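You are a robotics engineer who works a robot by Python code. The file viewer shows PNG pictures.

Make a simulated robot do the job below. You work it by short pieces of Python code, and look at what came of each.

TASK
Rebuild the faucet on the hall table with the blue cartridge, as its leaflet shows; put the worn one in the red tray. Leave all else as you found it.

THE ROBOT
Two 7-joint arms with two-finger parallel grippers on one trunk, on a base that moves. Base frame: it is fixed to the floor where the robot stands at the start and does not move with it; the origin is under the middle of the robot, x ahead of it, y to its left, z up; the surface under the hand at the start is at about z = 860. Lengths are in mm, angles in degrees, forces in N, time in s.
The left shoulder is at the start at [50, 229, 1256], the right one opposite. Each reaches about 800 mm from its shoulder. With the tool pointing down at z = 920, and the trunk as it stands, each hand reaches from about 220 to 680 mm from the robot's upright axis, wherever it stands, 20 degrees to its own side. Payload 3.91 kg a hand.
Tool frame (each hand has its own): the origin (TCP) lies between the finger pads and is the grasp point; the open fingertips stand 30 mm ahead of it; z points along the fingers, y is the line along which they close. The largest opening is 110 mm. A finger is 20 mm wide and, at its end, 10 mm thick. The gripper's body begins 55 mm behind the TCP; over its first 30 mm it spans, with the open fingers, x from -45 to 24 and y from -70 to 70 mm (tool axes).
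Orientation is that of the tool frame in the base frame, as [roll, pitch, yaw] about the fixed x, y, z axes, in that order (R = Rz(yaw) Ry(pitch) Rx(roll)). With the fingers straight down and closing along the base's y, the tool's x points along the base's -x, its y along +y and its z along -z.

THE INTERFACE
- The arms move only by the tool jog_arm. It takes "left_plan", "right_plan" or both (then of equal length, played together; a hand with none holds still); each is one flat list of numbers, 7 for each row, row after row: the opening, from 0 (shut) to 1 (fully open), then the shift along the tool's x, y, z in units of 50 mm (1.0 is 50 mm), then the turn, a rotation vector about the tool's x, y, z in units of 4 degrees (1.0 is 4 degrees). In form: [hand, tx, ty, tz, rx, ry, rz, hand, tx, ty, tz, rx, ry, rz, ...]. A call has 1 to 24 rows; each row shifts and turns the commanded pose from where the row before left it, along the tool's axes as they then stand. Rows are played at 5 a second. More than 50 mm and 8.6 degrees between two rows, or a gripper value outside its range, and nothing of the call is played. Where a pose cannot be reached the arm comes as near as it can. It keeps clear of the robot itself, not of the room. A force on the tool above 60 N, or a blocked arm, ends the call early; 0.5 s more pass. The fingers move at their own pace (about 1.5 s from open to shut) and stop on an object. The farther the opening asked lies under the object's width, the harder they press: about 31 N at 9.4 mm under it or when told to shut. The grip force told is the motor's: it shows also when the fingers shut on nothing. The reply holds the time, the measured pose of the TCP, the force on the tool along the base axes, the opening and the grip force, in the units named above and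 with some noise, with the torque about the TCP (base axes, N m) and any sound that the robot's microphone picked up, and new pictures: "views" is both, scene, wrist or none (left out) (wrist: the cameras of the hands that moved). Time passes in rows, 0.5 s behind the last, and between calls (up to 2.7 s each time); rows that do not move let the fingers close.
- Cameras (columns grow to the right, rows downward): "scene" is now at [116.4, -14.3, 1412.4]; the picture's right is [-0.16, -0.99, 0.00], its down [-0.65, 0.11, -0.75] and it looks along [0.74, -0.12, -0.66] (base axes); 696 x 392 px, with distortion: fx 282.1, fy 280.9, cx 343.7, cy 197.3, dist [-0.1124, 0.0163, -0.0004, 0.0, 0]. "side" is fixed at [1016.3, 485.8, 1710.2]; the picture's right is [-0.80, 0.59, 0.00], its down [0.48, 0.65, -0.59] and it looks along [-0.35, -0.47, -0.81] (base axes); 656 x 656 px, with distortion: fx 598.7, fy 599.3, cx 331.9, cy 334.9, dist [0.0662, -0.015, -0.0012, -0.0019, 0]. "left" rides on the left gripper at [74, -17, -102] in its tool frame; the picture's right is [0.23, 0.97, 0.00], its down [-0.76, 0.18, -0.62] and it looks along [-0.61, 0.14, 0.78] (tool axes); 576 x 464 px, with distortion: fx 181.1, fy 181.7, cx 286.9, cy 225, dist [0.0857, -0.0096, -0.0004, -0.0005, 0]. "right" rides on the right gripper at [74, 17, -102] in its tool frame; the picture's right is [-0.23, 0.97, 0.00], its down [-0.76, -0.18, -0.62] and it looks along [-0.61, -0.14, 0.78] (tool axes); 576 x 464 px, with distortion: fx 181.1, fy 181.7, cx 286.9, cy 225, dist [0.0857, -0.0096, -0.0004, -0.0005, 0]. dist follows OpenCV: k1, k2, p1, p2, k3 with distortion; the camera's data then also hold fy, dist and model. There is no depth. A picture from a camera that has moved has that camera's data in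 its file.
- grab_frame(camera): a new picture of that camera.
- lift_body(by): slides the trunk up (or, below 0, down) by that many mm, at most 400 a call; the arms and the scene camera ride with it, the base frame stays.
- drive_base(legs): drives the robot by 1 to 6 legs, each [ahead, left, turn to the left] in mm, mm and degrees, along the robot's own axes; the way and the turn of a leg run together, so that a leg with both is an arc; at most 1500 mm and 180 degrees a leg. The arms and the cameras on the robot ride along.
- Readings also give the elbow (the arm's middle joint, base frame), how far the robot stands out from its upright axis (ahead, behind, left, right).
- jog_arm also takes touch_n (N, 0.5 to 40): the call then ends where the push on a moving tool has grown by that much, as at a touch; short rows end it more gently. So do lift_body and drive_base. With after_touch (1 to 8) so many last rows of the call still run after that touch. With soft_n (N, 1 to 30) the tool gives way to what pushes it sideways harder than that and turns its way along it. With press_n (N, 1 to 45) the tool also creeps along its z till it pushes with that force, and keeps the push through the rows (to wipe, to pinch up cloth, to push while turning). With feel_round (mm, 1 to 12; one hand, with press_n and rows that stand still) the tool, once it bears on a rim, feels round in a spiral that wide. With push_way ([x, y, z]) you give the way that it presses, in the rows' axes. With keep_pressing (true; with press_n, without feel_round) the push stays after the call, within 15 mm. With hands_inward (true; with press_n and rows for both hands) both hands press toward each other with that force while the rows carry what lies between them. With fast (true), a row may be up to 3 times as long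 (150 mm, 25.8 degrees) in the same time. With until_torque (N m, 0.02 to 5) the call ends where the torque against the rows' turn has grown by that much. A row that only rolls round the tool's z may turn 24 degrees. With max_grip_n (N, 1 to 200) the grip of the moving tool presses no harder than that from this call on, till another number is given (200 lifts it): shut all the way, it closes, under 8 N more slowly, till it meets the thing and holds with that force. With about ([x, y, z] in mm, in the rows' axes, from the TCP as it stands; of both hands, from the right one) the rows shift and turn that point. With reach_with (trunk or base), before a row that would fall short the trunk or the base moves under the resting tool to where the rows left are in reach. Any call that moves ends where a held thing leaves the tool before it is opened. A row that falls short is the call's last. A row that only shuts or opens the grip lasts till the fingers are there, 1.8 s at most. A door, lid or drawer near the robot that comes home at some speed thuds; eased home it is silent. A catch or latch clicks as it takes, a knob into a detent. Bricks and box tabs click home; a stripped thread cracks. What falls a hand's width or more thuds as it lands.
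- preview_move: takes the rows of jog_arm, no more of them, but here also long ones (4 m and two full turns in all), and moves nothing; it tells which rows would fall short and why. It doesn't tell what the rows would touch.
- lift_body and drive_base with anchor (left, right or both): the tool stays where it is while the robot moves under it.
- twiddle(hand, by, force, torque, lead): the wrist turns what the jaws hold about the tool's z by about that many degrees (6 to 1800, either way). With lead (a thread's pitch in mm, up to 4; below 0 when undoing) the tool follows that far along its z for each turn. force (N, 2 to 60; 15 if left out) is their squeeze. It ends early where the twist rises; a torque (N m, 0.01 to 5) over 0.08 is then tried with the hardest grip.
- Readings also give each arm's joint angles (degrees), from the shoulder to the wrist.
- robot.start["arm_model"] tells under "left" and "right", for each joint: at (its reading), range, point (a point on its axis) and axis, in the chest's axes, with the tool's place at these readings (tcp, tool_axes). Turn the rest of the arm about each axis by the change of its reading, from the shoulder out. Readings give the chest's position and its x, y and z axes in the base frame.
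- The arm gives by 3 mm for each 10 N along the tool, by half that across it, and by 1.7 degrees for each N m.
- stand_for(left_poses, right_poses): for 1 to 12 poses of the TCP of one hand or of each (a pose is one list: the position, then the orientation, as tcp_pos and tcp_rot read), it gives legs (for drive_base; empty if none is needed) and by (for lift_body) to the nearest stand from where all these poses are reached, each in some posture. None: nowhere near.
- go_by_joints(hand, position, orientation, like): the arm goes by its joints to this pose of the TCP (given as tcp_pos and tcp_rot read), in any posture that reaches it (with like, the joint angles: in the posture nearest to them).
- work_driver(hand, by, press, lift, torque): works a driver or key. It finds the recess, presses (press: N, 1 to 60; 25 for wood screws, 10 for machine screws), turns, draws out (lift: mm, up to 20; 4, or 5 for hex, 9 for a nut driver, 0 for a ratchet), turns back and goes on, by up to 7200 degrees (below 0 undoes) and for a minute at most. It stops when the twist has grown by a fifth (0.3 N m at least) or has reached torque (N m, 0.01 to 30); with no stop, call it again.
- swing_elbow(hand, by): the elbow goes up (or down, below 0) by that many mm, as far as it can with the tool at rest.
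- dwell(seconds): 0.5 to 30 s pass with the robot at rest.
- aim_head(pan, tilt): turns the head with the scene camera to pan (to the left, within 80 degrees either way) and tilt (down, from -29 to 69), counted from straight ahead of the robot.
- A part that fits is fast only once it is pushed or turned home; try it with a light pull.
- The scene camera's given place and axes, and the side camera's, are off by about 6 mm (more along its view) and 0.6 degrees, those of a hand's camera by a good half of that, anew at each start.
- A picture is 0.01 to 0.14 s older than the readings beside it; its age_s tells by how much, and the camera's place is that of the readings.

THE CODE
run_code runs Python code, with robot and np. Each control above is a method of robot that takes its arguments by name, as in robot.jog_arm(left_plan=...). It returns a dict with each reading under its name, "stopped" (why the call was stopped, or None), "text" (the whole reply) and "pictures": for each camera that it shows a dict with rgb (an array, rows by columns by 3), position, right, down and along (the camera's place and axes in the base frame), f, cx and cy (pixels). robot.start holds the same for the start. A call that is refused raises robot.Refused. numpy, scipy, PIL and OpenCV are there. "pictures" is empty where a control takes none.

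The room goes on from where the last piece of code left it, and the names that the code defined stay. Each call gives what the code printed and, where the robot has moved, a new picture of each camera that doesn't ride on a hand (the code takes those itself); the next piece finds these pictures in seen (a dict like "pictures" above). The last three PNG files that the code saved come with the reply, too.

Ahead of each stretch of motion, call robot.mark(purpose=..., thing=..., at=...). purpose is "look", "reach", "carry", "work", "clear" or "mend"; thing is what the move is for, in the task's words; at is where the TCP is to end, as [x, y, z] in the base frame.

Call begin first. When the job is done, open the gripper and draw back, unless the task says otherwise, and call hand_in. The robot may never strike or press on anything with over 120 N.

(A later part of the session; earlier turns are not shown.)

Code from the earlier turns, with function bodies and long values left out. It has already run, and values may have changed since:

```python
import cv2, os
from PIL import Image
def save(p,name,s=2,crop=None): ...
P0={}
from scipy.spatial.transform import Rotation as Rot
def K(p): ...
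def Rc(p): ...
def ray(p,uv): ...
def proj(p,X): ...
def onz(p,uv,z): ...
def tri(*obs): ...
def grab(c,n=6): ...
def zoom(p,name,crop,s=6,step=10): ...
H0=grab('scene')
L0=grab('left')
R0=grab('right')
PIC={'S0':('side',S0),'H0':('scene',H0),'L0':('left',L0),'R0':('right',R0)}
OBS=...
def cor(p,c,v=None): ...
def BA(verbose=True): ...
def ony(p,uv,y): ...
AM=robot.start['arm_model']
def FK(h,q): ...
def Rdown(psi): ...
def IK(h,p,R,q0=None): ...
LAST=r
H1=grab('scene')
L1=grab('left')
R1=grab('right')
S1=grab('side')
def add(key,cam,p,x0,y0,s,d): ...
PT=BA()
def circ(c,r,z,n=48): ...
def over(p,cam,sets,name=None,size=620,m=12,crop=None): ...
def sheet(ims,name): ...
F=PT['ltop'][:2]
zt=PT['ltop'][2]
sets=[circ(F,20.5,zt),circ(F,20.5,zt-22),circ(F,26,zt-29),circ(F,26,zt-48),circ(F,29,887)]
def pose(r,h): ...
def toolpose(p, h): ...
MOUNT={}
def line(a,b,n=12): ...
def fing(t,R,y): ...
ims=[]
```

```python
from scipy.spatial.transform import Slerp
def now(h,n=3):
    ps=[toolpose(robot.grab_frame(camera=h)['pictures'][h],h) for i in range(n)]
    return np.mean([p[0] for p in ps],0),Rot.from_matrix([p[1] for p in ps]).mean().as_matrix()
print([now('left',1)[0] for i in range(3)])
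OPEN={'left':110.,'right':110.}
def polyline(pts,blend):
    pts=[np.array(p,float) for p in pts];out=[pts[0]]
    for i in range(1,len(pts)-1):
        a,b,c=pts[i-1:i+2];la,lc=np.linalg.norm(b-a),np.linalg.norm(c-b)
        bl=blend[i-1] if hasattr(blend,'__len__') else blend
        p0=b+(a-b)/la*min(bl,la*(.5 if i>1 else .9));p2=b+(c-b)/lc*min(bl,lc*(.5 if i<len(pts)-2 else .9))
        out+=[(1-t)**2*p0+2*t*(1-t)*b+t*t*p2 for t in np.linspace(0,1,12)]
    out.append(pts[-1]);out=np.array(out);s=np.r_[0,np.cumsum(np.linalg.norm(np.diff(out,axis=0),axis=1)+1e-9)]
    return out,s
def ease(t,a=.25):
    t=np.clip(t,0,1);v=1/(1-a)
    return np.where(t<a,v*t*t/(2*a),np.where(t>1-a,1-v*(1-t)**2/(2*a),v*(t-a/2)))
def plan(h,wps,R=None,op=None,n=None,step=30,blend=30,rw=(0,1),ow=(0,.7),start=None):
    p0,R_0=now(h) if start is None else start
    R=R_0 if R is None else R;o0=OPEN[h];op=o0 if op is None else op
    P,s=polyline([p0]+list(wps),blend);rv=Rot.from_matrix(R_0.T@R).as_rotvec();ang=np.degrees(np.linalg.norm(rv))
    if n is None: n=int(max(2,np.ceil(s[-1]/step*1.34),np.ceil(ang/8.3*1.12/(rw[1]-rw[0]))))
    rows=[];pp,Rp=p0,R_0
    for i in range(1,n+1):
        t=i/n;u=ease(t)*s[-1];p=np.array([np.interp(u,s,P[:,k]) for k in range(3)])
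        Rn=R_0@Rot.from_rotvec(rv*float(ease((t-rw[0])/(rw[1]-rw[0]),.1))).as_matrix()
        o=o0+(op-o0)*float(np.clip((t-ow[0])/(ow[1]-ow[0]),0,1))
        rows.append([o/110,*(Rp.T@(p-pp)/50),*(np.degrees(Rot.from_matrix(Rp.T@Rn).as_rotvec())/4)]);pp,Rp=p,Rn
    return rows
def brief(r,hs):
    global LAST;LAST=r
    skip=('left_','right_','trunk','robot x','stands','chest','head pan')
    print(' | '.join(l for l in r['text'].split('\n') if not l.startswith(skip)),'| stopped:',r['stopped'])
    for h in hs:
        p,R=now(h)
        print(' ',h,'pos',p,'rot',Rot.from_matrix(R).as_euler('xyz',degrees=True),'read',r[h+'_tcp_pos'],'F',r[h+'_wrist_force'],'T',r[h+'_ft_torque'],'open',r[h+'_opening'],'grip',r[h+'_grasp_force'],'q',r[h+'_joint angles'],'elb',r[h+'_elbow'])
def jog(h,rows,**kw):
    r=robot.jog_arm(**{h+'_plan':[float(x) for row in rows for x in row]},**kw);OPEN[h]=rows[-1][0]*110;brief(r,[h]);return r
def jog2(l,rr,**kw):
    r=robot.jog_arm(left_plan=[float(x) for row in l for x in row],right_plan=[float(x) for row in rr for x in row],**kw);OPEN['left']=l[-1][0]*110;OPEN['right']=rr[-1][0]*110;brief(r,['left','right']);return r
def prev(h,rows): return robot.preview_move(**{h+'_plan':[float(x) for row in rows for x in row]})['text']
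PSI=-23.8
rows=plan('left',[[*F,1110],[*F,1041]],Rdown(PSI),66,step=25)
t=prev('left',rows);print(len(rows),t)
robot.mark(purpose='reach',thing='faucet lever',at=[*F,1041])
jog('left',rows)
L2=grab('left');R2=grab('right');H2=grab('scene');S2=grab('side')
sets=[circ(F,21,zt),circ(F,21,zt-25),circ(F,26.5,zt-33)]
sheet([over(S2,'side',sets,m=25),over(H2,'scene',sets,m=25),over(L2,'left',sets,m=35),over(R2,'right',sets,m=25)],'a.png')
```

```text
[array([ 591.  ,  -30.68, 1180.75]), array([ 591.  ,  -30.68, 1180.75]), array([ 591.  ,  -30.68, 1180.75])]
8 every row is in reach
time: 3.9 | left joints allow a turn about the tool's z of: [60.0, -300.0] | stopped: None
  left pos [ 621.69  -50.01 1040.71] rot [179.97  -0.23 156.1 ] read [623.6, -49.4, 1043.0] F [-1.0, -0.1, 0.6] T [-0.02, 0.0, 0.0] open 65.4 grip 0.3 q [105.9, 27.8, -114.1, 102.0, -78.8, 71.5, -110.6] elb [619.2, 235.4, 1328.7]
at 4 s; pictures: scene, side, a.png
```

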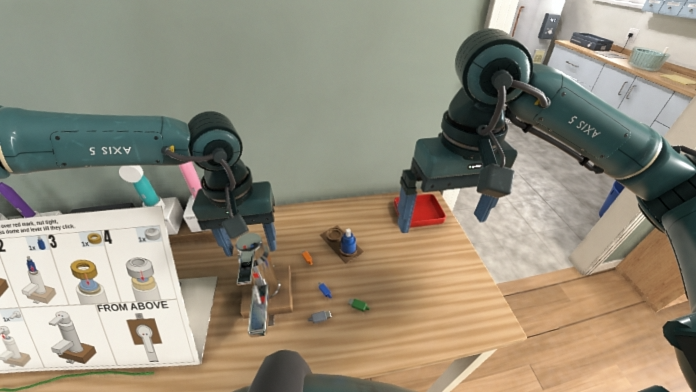

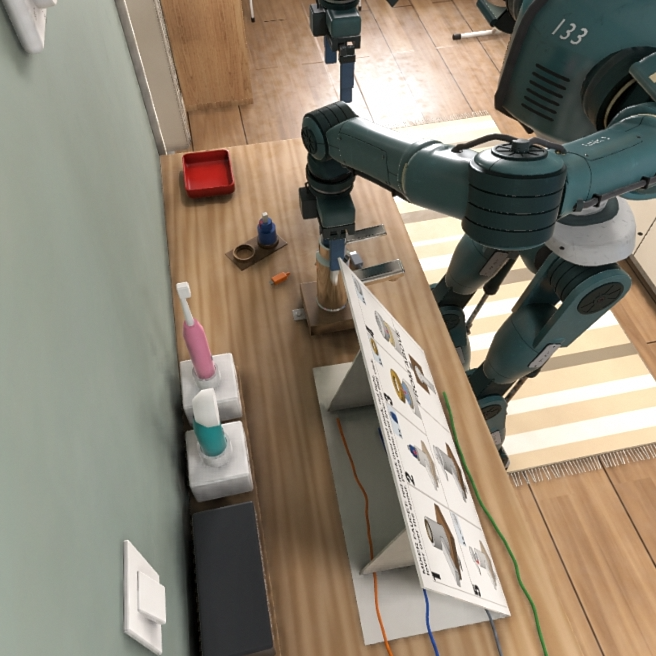

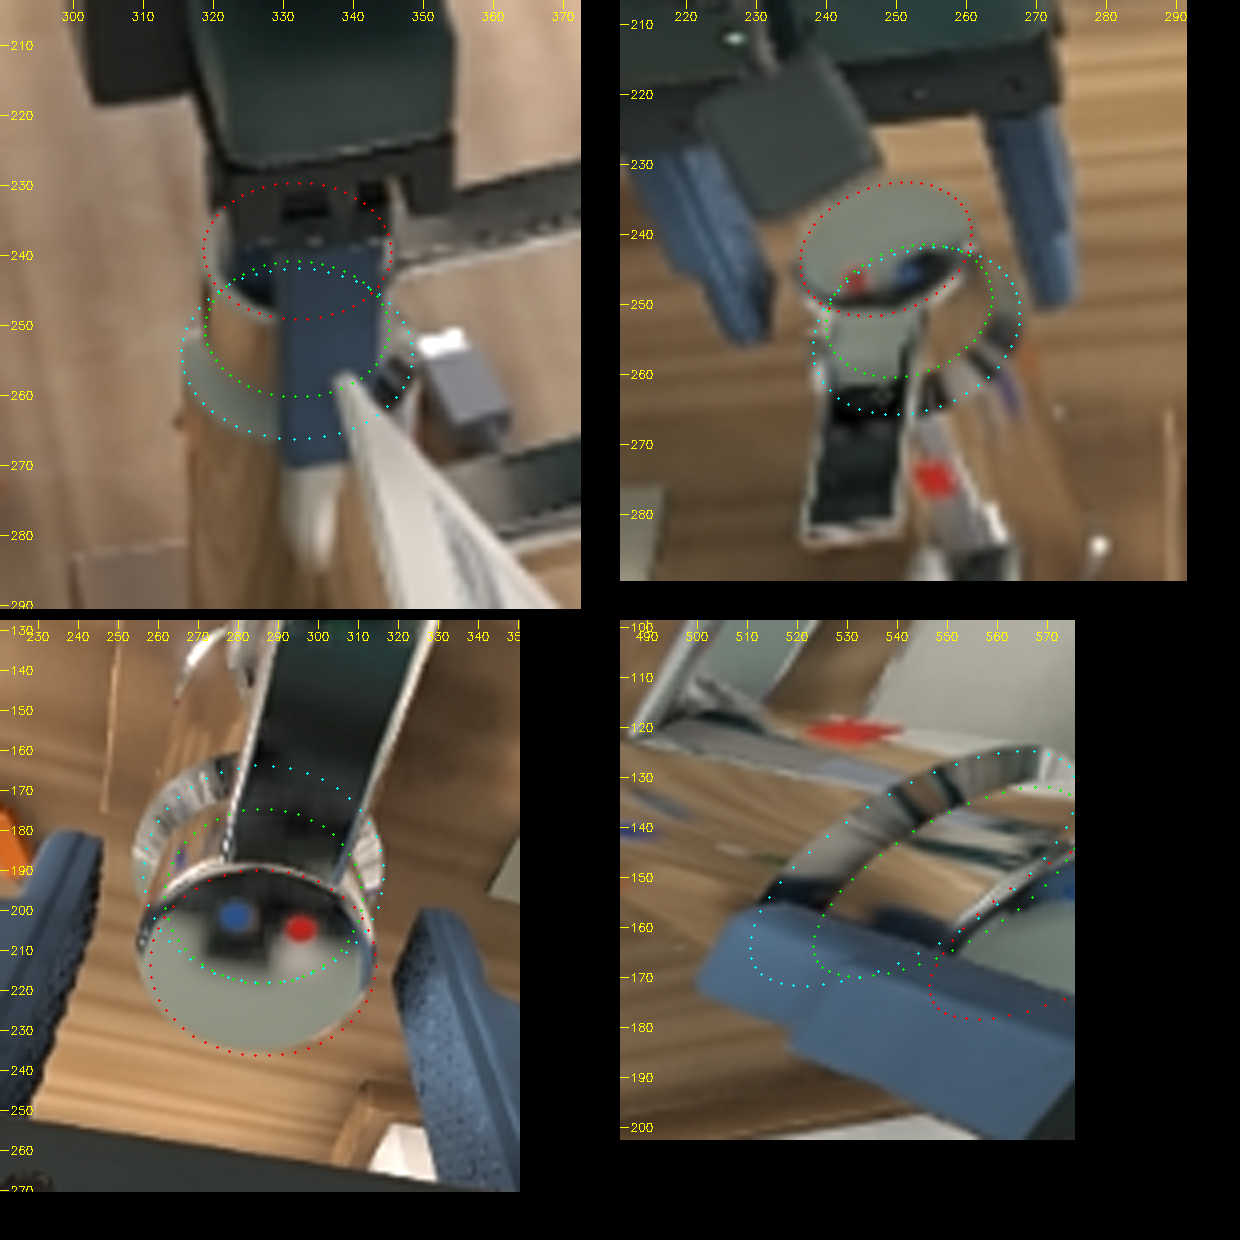

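```python
print(LAST['text'])
print(R1['position'],R2['position'],H1['position'],H2['position'],toolpose(R1,'right')[0],toolpose(R2,'right')[0])
print(R1['along'].tolist(),R2['along'].tolist(),H1['along'].tolist(),H2['along'].tolist())
def shift(a,b,box):
    g=lambda p:cv2.cvtColor(p['rgb'][box[1]:box[3],box[0]:box[2]],cv2.COLOR_RGB2GRAY).astype(np.float32)
    return cv2.findTransformECC(g(a),g(b),np.eye(2,3,dtype=np.float32),cv2.MOTION_TRANSLATION)[1][:,2]
print(shift(R1,R2,(330,80,440,160)),shift(H1,H2,(295,220,380,330)))
def fkpose(r,h):
    a,B,_=FK(h,r[h+'_joint angles']);C=np.array(r['chest axes']).T
    return C@a+r['chest position'],Rot.from_matrix(C@B).as_euler('xyz',degrees=True)
print(fkpose(LAST,'left'),fkpose(LAST,'right'))
def intool(p,h):
    q=dict(p);U,_,V=np.linalg.svd(MOUNT[h]);q['right'],q['down'],q['along']=U@V;q['position']=np.array([74,-17 if h=='left' else 17,-102.]);return q
T=cor(intool(L2,'left'),'left')
a=onz(T,(279.3,201.7),7.5);b=onz(T,(295.6,204.8),7.5);print(a,b,np.linalg.norm(a-b),np.linalg.norm((PT['red']+PT['blue'])[:2]/2-F))
```

```text
time: 3.9
left_tcp_pos: [623.6, -49.4, 1043.0]
left_tcp_rot: [179.9, -0.2, 156.3]
left_wrist_force: [-1.0, -0.1, 0.6]
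left_ft_torque: [-0.02, 0.0, 0.0]
left_opening: 65.4
left_grasp_force: 0.3
left_joint angles: [105.9, 27.8, -114.1, 102.0, -78.8, 71.5, -110.6]
left_elbow: [619.2, 235.4, 1328.7]
right_tcp_pos: [432.5, -289.9, 1142.0]
right_tcp_rot: [179.9, -0.1, 156.1]
right_wrist_force: [0.4, -0.1, 0.4]
right_ft_torque: [0.0, 0.02, -0.01]
right_opening: 110.1
right_grasp_force: 0.1
right_joint angles: [77.2, 50.8, -59.2, 123.3, -85.4, 111.7, -108.8]
right_elbow: [228.2, -479.5, 1218.1]
left joints allow a turn about the tool's z of: [60.0, -300.0]
trunk travel left (down, up): [-476.0, 27.0]
robot x, y, heading: [178.1, 43.0, -24.0]
stands out: [488.0, 295.0, 424.0, 527.0]
chest position: [181.3, 41.9, 1257.3]
chest axes: [[0.9142, -0.4052, 0.0], [0.4052, 0.9142, 0.0], [0.0, 0.0, 1.0]]
head pan, tilt: [-9.3, 41.6]
[ 370.6 -244.4 1242.8] [ 370.6 -244.2 1243. ] [ 280.9  -18.9 1412.3] [ 280.9  -18.7 1412.3] [ 431.17 -290.01 1140.72] [ 431.22 -289.85 1140.97]
[0.4976, -0.3757, -0.7818] [0.498, -0.376, -0.7815] [0.6259, -0.4096, -0.6637] [0.6261, -0.41, -0.6633]
[-0.18 -0.12] [-0.02 -0.02]
(array([ 624.71,  -48.07, 1044.38]), array([179.92,  -0.3 , 156.16])) (array([ 433.37, -290.16, 1143.68]), array([179.97,   0.1 , 156.08]))
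[10.7 -6.8  7.5] [10.86  4.95  7.5 ] 11.747846704268783 10.474364701815723
at 4 s; pictures: none, as the robot has not moved
```

```python
az,ti=np.radians(13.13),np.radians(38.6)
for h,s in(('left',1),('right',-1)):
    MOUNT[h]=np.array([[s*np.sin(az),np.cos(az),0],[-np.cos(ti)*np.cos(az),s*np.cos(ti)*np.sin(az),-np.sin(ti)],[-np.sin(ti)*np.cos(az),s*np.sin(ti)*np.sin(az),np.cos(ti)]])
def repose(p,h,t,R):
    if np.ndim(R)==1: R=Rot.from_euler('xyz',R,degrees=True).as_matrix()
    p['position']=np.array(t)+R@np.array([74,-17 if h=='left' else 17,-102.]);p['right'],p['down'],p['along']=MOUNT[h]@R.T;p['tool']=(np.array(t),R);return p
repose(L0,'left',*pose(robot.start,'left'));repose(R0,'right',*pose(robot.start,'right'))
repose(L1,'left',[590.5,-30.5,1182.2],[180,0,156.2]);repose(R1,'right',[432.4,-290.1,1141.7],[179.9,-.1,156.1])
repose(L2,'left',*pose(LAST,'left'));repose(R2,'right',*pose(LAST,'right'))
def now(h,n=0): return pose(LAST,h)
grab0=grab
def grab(c,n=5):
    p=grab0(c,n)
    return repose(p,c,*now(c)) if c in('left','right') else p
def brief(r,hs):
    global LAST;LAST=r
    skip=('left_','right_','trunk','robot x','stands','chest','head pan')
    print(' | '.join(l for l in r['text'].split('\n') if not l.startswith(skip) or 'mean' in l),'| stopped:',r['stopped'])
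    for h in hs: print(' ',h,'pos',r[h+'_tcp_pos'],'rot',r[h+'_tcp_rot'],'F',r[h+'_wrist_force'],'T',r[h+'_ft_torque'],'open',r[h+'_opening'],'grip',r[h+'_grasp_force'],'q',r[h+'_joint angles'],'elb',r[h+'_elbow'])
def blob(p,uv,kind,w=8):
    u,v=int(uv[0]),int(uv[1]);a=p['rgb'][v-w:v+w+1,u-w:u+w+1].astype(float)
    s=a[...,0]-(a[...,1]+a[...,2])/2 if kind=='r' else a[...,2]-a[...,0]
    s=np.clip(s-(s.max()+np.median(s))/2,0,None);yy,xx=np.mgrid[v-w:v+w+1,u-w:u+w+1];return ((s*xx).sum()/s.sum(),(s*yy).sum()/s.sum())
PIC['L2']=('left',L2);OBS['red']['L2']=blob(L2,(296,205),'r');OBS['blue']['L2']=blob(L2,(279,202),'b');print(OBS['red']['L2'],OBS['blue']['L2'])
PT=BA();F=PT['ltop'][:2];zt=PT['ltop'][2]
sets=[circ(F,21,zt),circ(F,21,zt-25),circ(F,26.5,zt-33),fing(*now('left'),32.7),fing(*now('left'),-32.7)]
sheet([over(R2,'right',[fing(*now('right'),55),fing(*now('right'),-55)],m=4),over(H2,'scene',sets),over(L2,'left',sets),over(R2,'right',sets)],'a.png')
```

```text
(np.float64(295.8195856873823), np.float64(204.76421845574387)) (np.float64(279.25087514585766), np.float64(201.5939323220537))
{'side': array([-1.87,  0.4 ,  1.96,  0.3 , -0.  ,  0.1 ]), 'scene': array([ 1.86,  1.28,  3.26,  0.5 , -0.06, -0.29]), 'left': array([ 1.39, -1.66, -1.36,  0.13,  0.41,  0.04]), 'right': array([ 0.5 ,  2.32, -0.88,  0.28, -0.12,  0.12])}
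red [ 613.4  -39.  1044.5] [ 615.09  -40.62 1037.61] {'S0': 0.2, 'H0': 0.2, 'L0': 0.1, 'H1': 0.2, 'L1': 0.1, 'L2': 0.2}
blue [ 608.4  -49.8 1046.6] [ 610.24  -51.44 1037.85] {'S0': 0.1, 'H0': 0.3, 'H1': 0.2, 'L1': 0.2, 'L2': 0.2}
ltop [ 620.6  -48.3 1045. ] [ 622.09  -50.22 1035.88] {'S0': 0.1, 'H0': 0.1, 'H1': 0.2, 'L1': 0.2}
ltipR [ 541.   -24.4 1050.4] [ 541.46  -25.77 1041.74] {'S0': 0.4, 'H0': 0.4, 'H1': 0.5, 'L1': 0.4}
ltipL [ 549.6   -6.1 1049.1] [ 550.27   -7.02 1040.86] {'S0': 0.2, 'H0': 0.4, 'H1': 0.1, 'L1': 0.2}
spR [507.3 -13.  959.1] [506.71 -14.18 949.73] {'S0': 0.5, 'H0': 0.1, 'L1': 0.2}
spL [516.9  12.4 957.5] [516.71  11.46 948.3 ] {'S0': 0.1, 'H0': 0.3, 'L1': 0.1}
bBR [ 643.9 -114.6  891.5] [ 645.84 -114.73  886.79] {'S0': 0.1, 'H0': 0.2, 'R0': 0.4, 'H1': 0.5, 'L1': 0.3, 'R1': 0.2}
bFR [557.8 -75.8 887.1] [556.73 -75.82 886.48] {'H0': 0.4, 'R0': 0.4, 'H1': 0.3, 'L1': 0.3, 'R1': 0.1}
bFRb [558.6 -75.9 861.5] [557.91 -76.26 859.77] {'H0': 0.3, 'R0': 0.5, 'H1': 0.1, 'L1': 0.7, 'R1': 0.4}
stem [ 623.4 -255.2  938.5] [ 624.61 -257.38  934.58] {'S0': 0.3, 'L0': 0.3, 'H1': 0.2, 'L1': 0.5, 'R1': 0.3}
orange [ 657.2 -164.7  872.9] [ 659.33 -165.18  867.68] {'S0': 0.2, 'H0': 0.0, 'R0': 0.3, 'H1': 0.4, 'L1': 0.1, 'R1': 0.9}
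bplug [ 566.  -155.2  864.7] [ 563.96 -155.54  865.8 ] {'H0': 0.3, 'L0': 0.5, 'R0': 0.4, 'H1': 0.3, 'L1': 0.3, 'R1': 0.2}
gray [ 517.2 -115.2  868. ] [ 516.49 -115.22  866.79] {'H0': 0.5, 'R0': 0.4, 'H1': 0.2, 'L1': 0.2, 'R1': 0.4}
green [ 495.  -196.4  868.6] [ 494.49 -196.83  866.29] {'H0': 0.3, 'R0': 0.7, 'H1': 0.2, 'L1': 0.1, 'R1': 0.2}
h1 [ 702.4 -220.8  871. ] [ 704.15 -225.48  861.19] {'S0': 0.2, 'H0': 0.2, 'L0': 0.4, 'H1': 0.4, 'L1': 0.1}
h2 [ 595.8 -230.4  866.1] [ 597.02 -231.95  861.46] {'S0': 0.1, 'H0': 0.2, 'L0': 0.2, 'R0': 0.3, 'H1': 0.2, 'L1': 0.4, 'R1': 0.6}
h3 [ 605.  -287.7  855.1] [ 601.14 -285.6   862.14] {'L0': 0.2, 'R0': 0.5, 'H1': 0.5, 'L1': 0.3, 'R1': 0.5}
ring [ 678.8 -250.2  879.9] [ 680.36 -254.19  871.61] {'S0': 0.1, 'L0': 0.3, 'H1': 0.4}
bFL [599.9  14.7 892.6] [600.75  14.77 882.27] {'H1': 0.2, 'L1': 0.2}
h4 [ 705.2 -278.   869.4] [ 708.83 -278.71  862.25] {'H1': 0.4, 'R1': 0.4, 'S0': 0.1}
mark [599.6 -38.  976.7] [597.76 -38.83 974.07] {'H1': 0.1, 'R1': 0.2, 'H0': 0.4}
at 4 s; pictures: a.png
```

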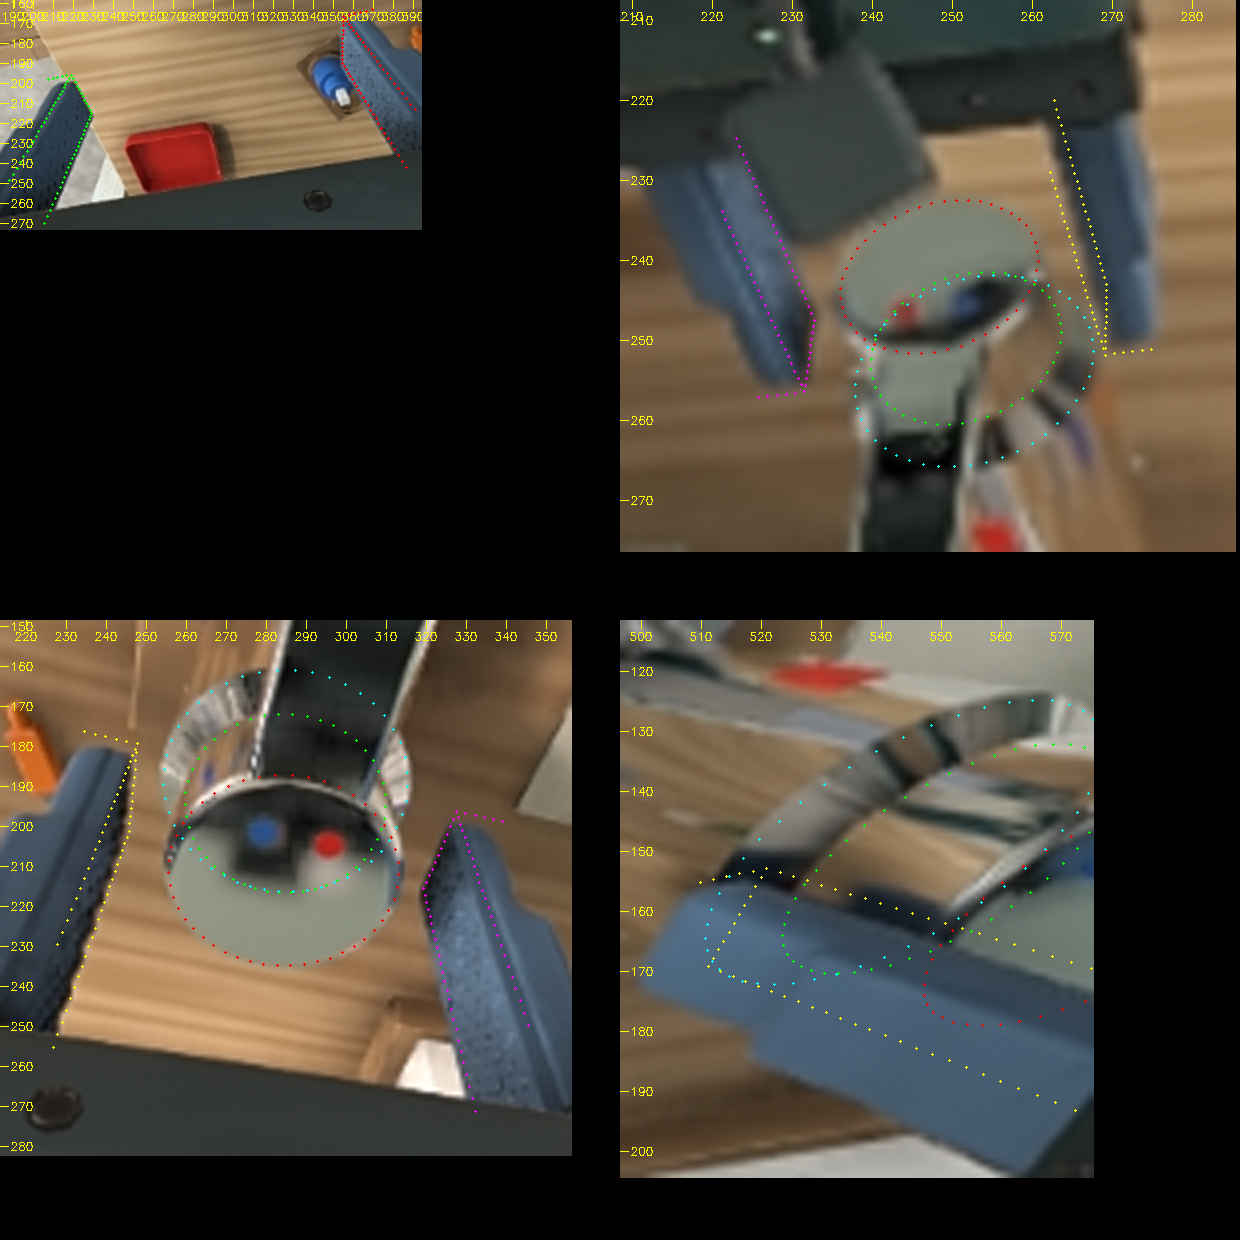

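```python
robot.mark(purpose='reach',thing='faucet lever',at=[622.3,-50.1,1044])
rows=plan('left',[[622.3,-50.1,1044]],Rdown(PSI),50,n=2,ow=(0,1))+[[0,0,0,0,0,0,0]]
r=jog('left',rows);LEV_GRASP=now('left')
L3=grab('left');zoom(L3,'a.png',(220,140,360,260),7);
```

```text
time: 5.4 | left joints allow a turn about the tool's z of: [60.0, -290.0] | stopped: None
  left pos [622.5, -50.0, 1042.6] rot [179.9, 0.3, 156.3] F [1.3, 2.5, 0.8] T [-0.03, 0.02, -0.04] open 44.2 grip 30.8 q [106.2, 27.8, -114.1, 102.6, -79.4, 71.3, -109.7] elb [620.7, 236.9, 1325.7]
at 5 s; pictures: scene, side, a.png
```

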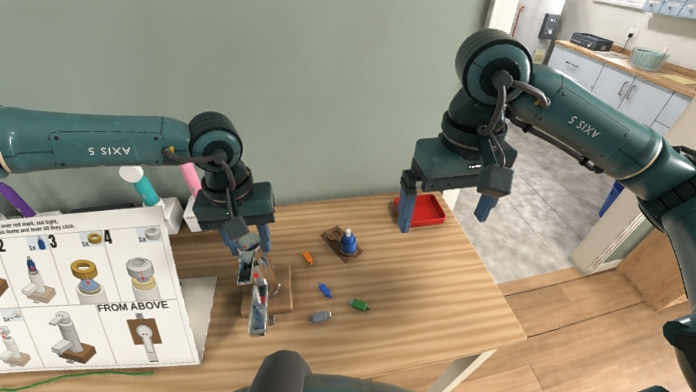

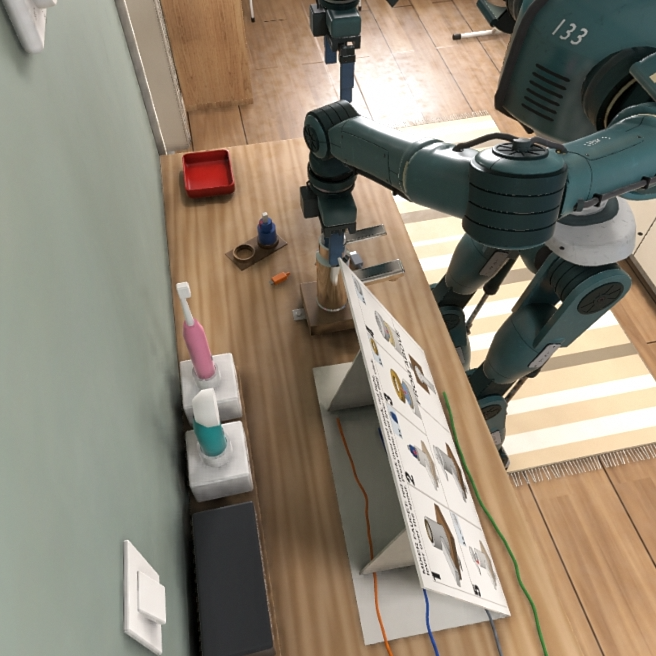

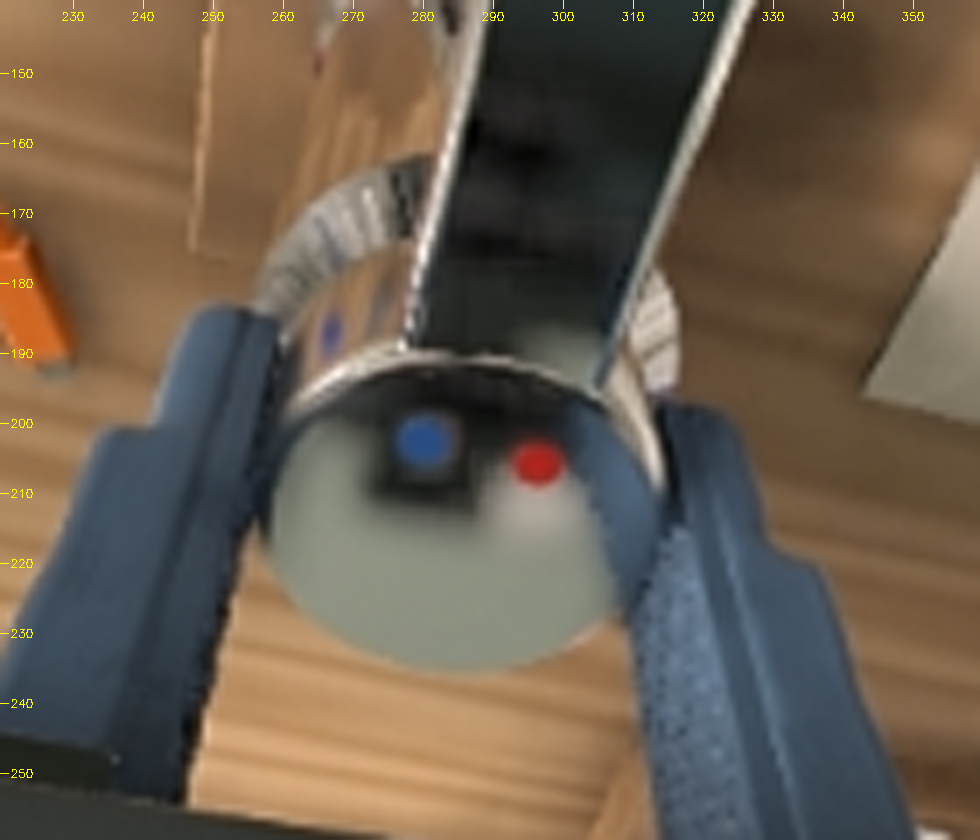

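```python
def zrows(op,ds): return [[op/110,0,0,d/50,0,0,0] for d in ds]
robot.mark(purpose='work',thing='faucet lever',at=[622.4,-50.1,1083])
r=jog('left',zrows(0,[-2,-3,-4,-5,-7,-10,-9]))
L4=grab('left');H4=grab('scene');R4=grab('right');zoom(L4,'a.png',(220,140,360,260),7);zoom(R4,'b.png',(470,90,576,210),8);
```

```text
time: 7.3 | left joints allow a turn about the tool's z of: [60.0, -300.0] | heard: pop | stopped: None
  left pos [619.4, -48.4, 1083.5] rot [179.9, 0.3, 156.3] F [-0.5, 0.0, -0.7] T [-0.03, -0.01, 0.0] open 44.2 grip 30.8 q [110.7, 28.4, -112.1, 103.2, -74.8, 74.8, -110.6] elb [614.3, 241.8, 1347.7]
at 7 s; pictures: scene, side, a.png, b.png
```

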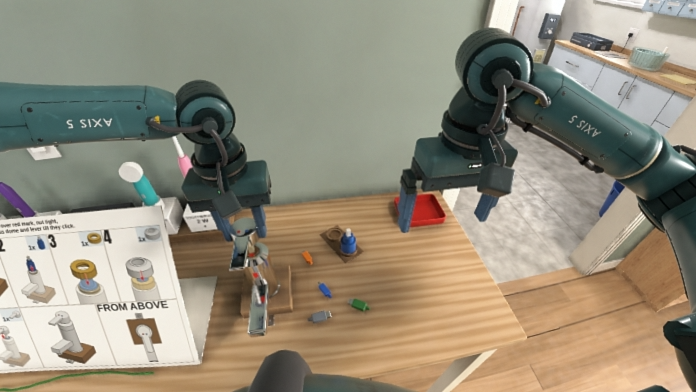

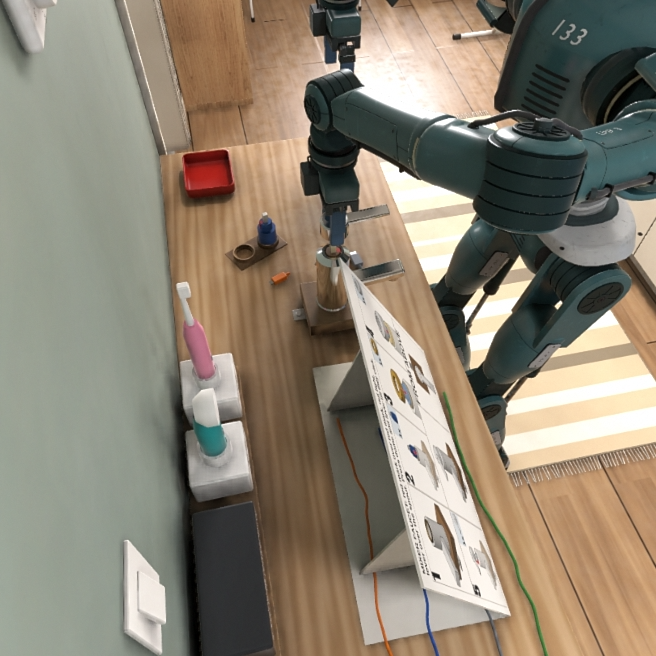

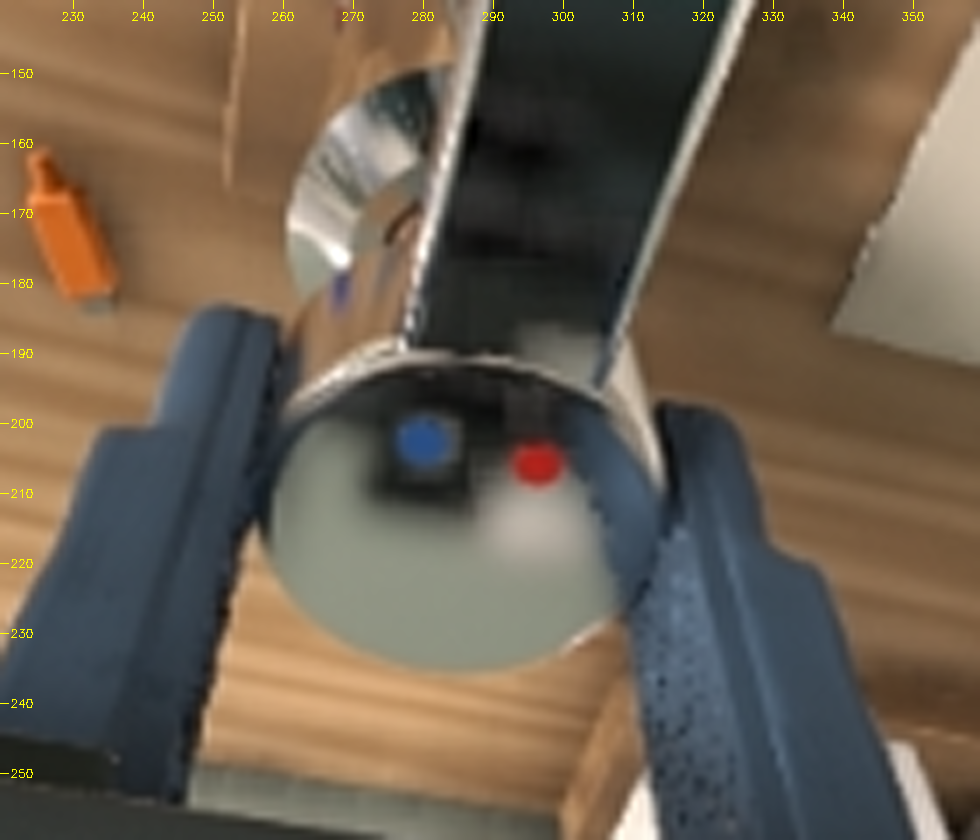

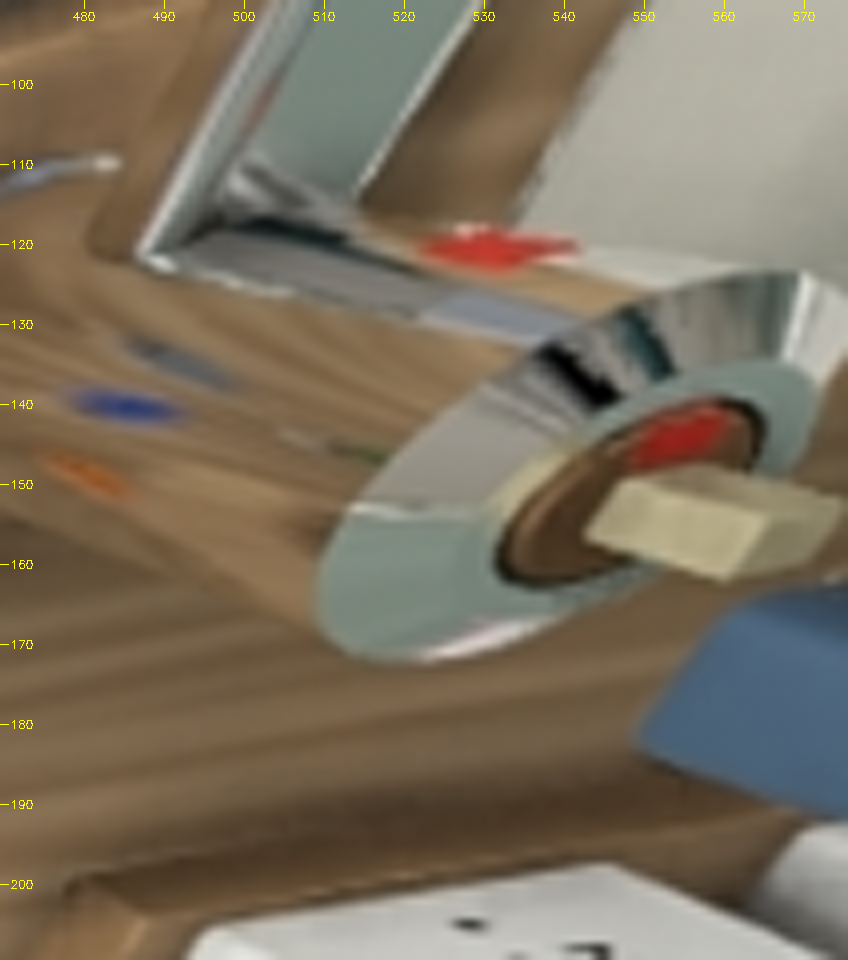

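```python
CH=np.array([179.5,42.3,1256.]);CR=Rot.from_euler('z',-23.9,degrees=True).as_matrix()
def fkq(h,q):
    a,B,_=FK(h,q);return CR@a+CH,CR@B
for q in([121.1,32.0,-105.5,107.2,-64.5,84.5,-109.6],[105.9,27.8,-114.1,102.0,-78.8,71.5,-110.6],[106.2,27.8,-114.1,102.6,-79.4,71.3,-109.7],[110.7,28.4,-112.1,103.2,-74.8,74.8,-110.6]):
    a,B=fkq('left',q);print(a,Rot.from_matrix(B).as_euler('xyz',degrees=True))
print(toolpose(grab0('left',1),'left')[0],LAST['chest position'],LAST['robot x, y, heading'],LAST['right_tcp_pos'],H4['position'])
def cblob(p,c,n,w=22):
    uv=proj(cor(p,c),PT[n])[0];u,v=int(uv[0]),int(uv[1])
    if min(u,v)<w or u>p['rgb'].shape[1]-w-1: return None
    a=p['rgb'][v-w:v+w+1,u-w:u+w+1].astype(float);R_,G_,B_=a[...,0],a[...,1],a[...,2]
    m={'orange':(R_>1.75*G_)&(R_>120)&(B_<.35*R_),'bplug':B_>1.3*R_,'green':G_>1.15*R_}[n]
    yy,xx=np.nonzero(m);return np.array([xx.mean()+u-w,yy.mean()+v-w])
for k,p in(('L1',L1),('L2',L2),('L3',L3),('L4',L4)):
    print(k,p['tool'][0],[ (p['tool'][0]-(onz(cor(p,'left'),cblob(p,'left',n),PT[n][2])-PT[n]))[:2] for n in('orange','bplug')])
```

```text
[ 590.11  -29.11 1182.24] [179.98   0.01 156.16]
[ 622.92  -47.64 1043.08] [179.92  -0.3  156.17]
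[ 622.1   -48.27 1044.5 ] [179.87   0.38 156.32]
[ 618.8   -48.1  1085.04] [179.91   0.28 156.23]
[ 619.2   -49.51 1084.15] [180.1, 42.5, 1256.3] [178.1, 43.0, -24.0] [432.5, -290.0, 1141.9] [ 281.   -18.7 1411.5]
L1 [ 590.5  -30.5 1182.2] [array([593.04, -32.26]), array([593.83, -30.77])]
L2 [ 623.6  -49.4 1043. ] [array([625.44, -50.83]), array([626.36, -49.55])]
L3 [ 622.5  -50.  1042.6] [array([625.09, -51.86]), array([625.17, -50.36])]
L4 [ 619.4  -48.4 1083.5] [array([621.22, -51.83]), array([622.37, -49.94])]
at 7 s; pictures: none, as the robot has not moved
```

```python
OFF={'left':[],'right':[]}
def addoff(h,q,p): OFF[h].append((np.array(q,float),np.array(p)-fkq(h,q)[0]))
QL=[[121.1,32.0,-105.5,107.2,-64.5,84.5,-109.6],[105.9,27.8,-114.1,102.0,-78.8,71.5,-110.6],[106.2,27.8,-114.1,102.6,-79.4,71.3,-109.7],[110.7,28.4,-112.1,103.2,-74.8,74.8,-110.6]]
for q,p in zip([QL[0],QL[0],QL[1],QL[1],QL[2],QL[3],QL[3]],[[590.5,-30.5,1182.2],[591,-30.7,1180.75],[623.6,-49.4,1043],[621.7,-50,1040.7],[622.5,-50,1042.6],[619.4,-48.4,1083.5],[619.2,-49.5,1084.15]]): addoff('left',q,p)
for p in([432.4,-290,1141.9],[431.2,-289.9,1140.9]): addoff('right',AM['right']['at'],p)
def est(h,q):
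    Q=np.array([o[0][:6] for o in OFF[h]]);Y=np.array([o[1] for o in OFF[h]])
    k=lambda A,B:4+1.0*np.exp(-((A[:,None]-B[None])**2).sum(2)/(2*40**2))
    off=(k(np.array([q[:6]],float),Q)@np.linalg.solve(k(Q,Q)+.6*np.eye(len(Q)),Y))[0]
    a,B=fkq(h,q);U,_,V=np.linalg.svd(B);return a+off,U@V
def now(h,n=0): return est(h,LAST[h+'_joint angles'])
def grab(c,n=5):
    p=grab0(c,n)
    if c in('left','right'):
        p['q']=LAST[c+'_joint angles'];repose(p,c,*now(c))
    return p
def brief(r,hs):
    global LAST;LAST=r
    skip=('left_','right_','trunk','robot x','stands','chest','head pan')
    print(' | '.join(l for l in r['text'].split('\n') if not l.startswith(skip) or 'mean' in l),'| stopped:',r['stopped'],r['trunk travel left (down, up)'],r['robot x, y, heading'])
    for h in hs:
        addoff(h,r[h+'_joint angles'],r[h+'_tcp_pos']);addoff(h,r[h+'_joint angles'],toolpose(grab0(h,1),h)[0])
        print(' ',h,'est',now(h)[0],'read',r[h+'_tcp_pos'],'rot',r[h+'_tcp_rot'],'F',r[h+'_wrist_force'],'T',r[h+'_ft_torque'],'open',r[h+'_opening'],'grip',r[h+'_grasp_force'],'q',r[h+'_joint angles'],'elb',r[h+'_elbow'])
LEV_Q=QL[2]
robot.mark(purpose='carry',thing='faucet lever (held aside; right hand goes to the dome)',at=[627,203,1130])
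l=plan('left',[[585,10,1112],[627,203,1130]],Rdown(PSI),0,n=13,blend=60)
rr=plan('right',[[*F,1110],[*F,1072]],Rdown(PSI),76,n=13,blend=60)
print(robot.preview_move(left_plan=np.ravel(l).tolist(),right_plan=np.ravel(rr).tolist())['text'])
r=jog2(l,rr)
L5=grab('left');H5=grab('scene');R5=grab('right');S5=grab('side')
sets=[circ(F,12,1010),circ(F,26.5,1003),circ(F,26.5,984)]
sheet([over(S5,'side',sets),over(H5,'scene',sets),over(L5,'left',sets,m=20),over(R5,'right',sets,m=20)],'a.png');save(L5,'b.png');save(R5,'c.png')
```

```text
every row is in reach
time: 10.2 | left joints allow a turn about the tool's z of: [30.0, -310.0] | right joints allow a turn about the tool's z of: [270.0, -70.0] | stopped: None [-476.0, 27.0] [178.1, 43.0, -24.0]
  left est [ 629.66  201.87 1128.55] read [629.7, 202.4, 1129.9] rot [-180.0, 0.2, 156.1] F [0.5, -0.1, -1.4] T [-0.05, -0.02, -0.03] open 44.2 grip 31.0 q [122.4, 78.4, -112.7, 124.9, -79.8, 93.9, -134.3] elb [507.4, 474.6, 1293.4]
  right est [ 622.74  -52.06 1069.73] read [623.2, -52.1, 1071.0] rot [-179.9, -0.1, 156.0] F [0.2, 1.0, 0.0] T [0.01, 0.0, 0.01] open 76.0 grip 0.0 q [87.2, -2.9, -86.0, 74.7, -93.7, 93.4, -102.5] elb [431.1, -282.2, 1244.3]
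at 10 s; pictures: scene, side, a.png, b.png, c.png
```

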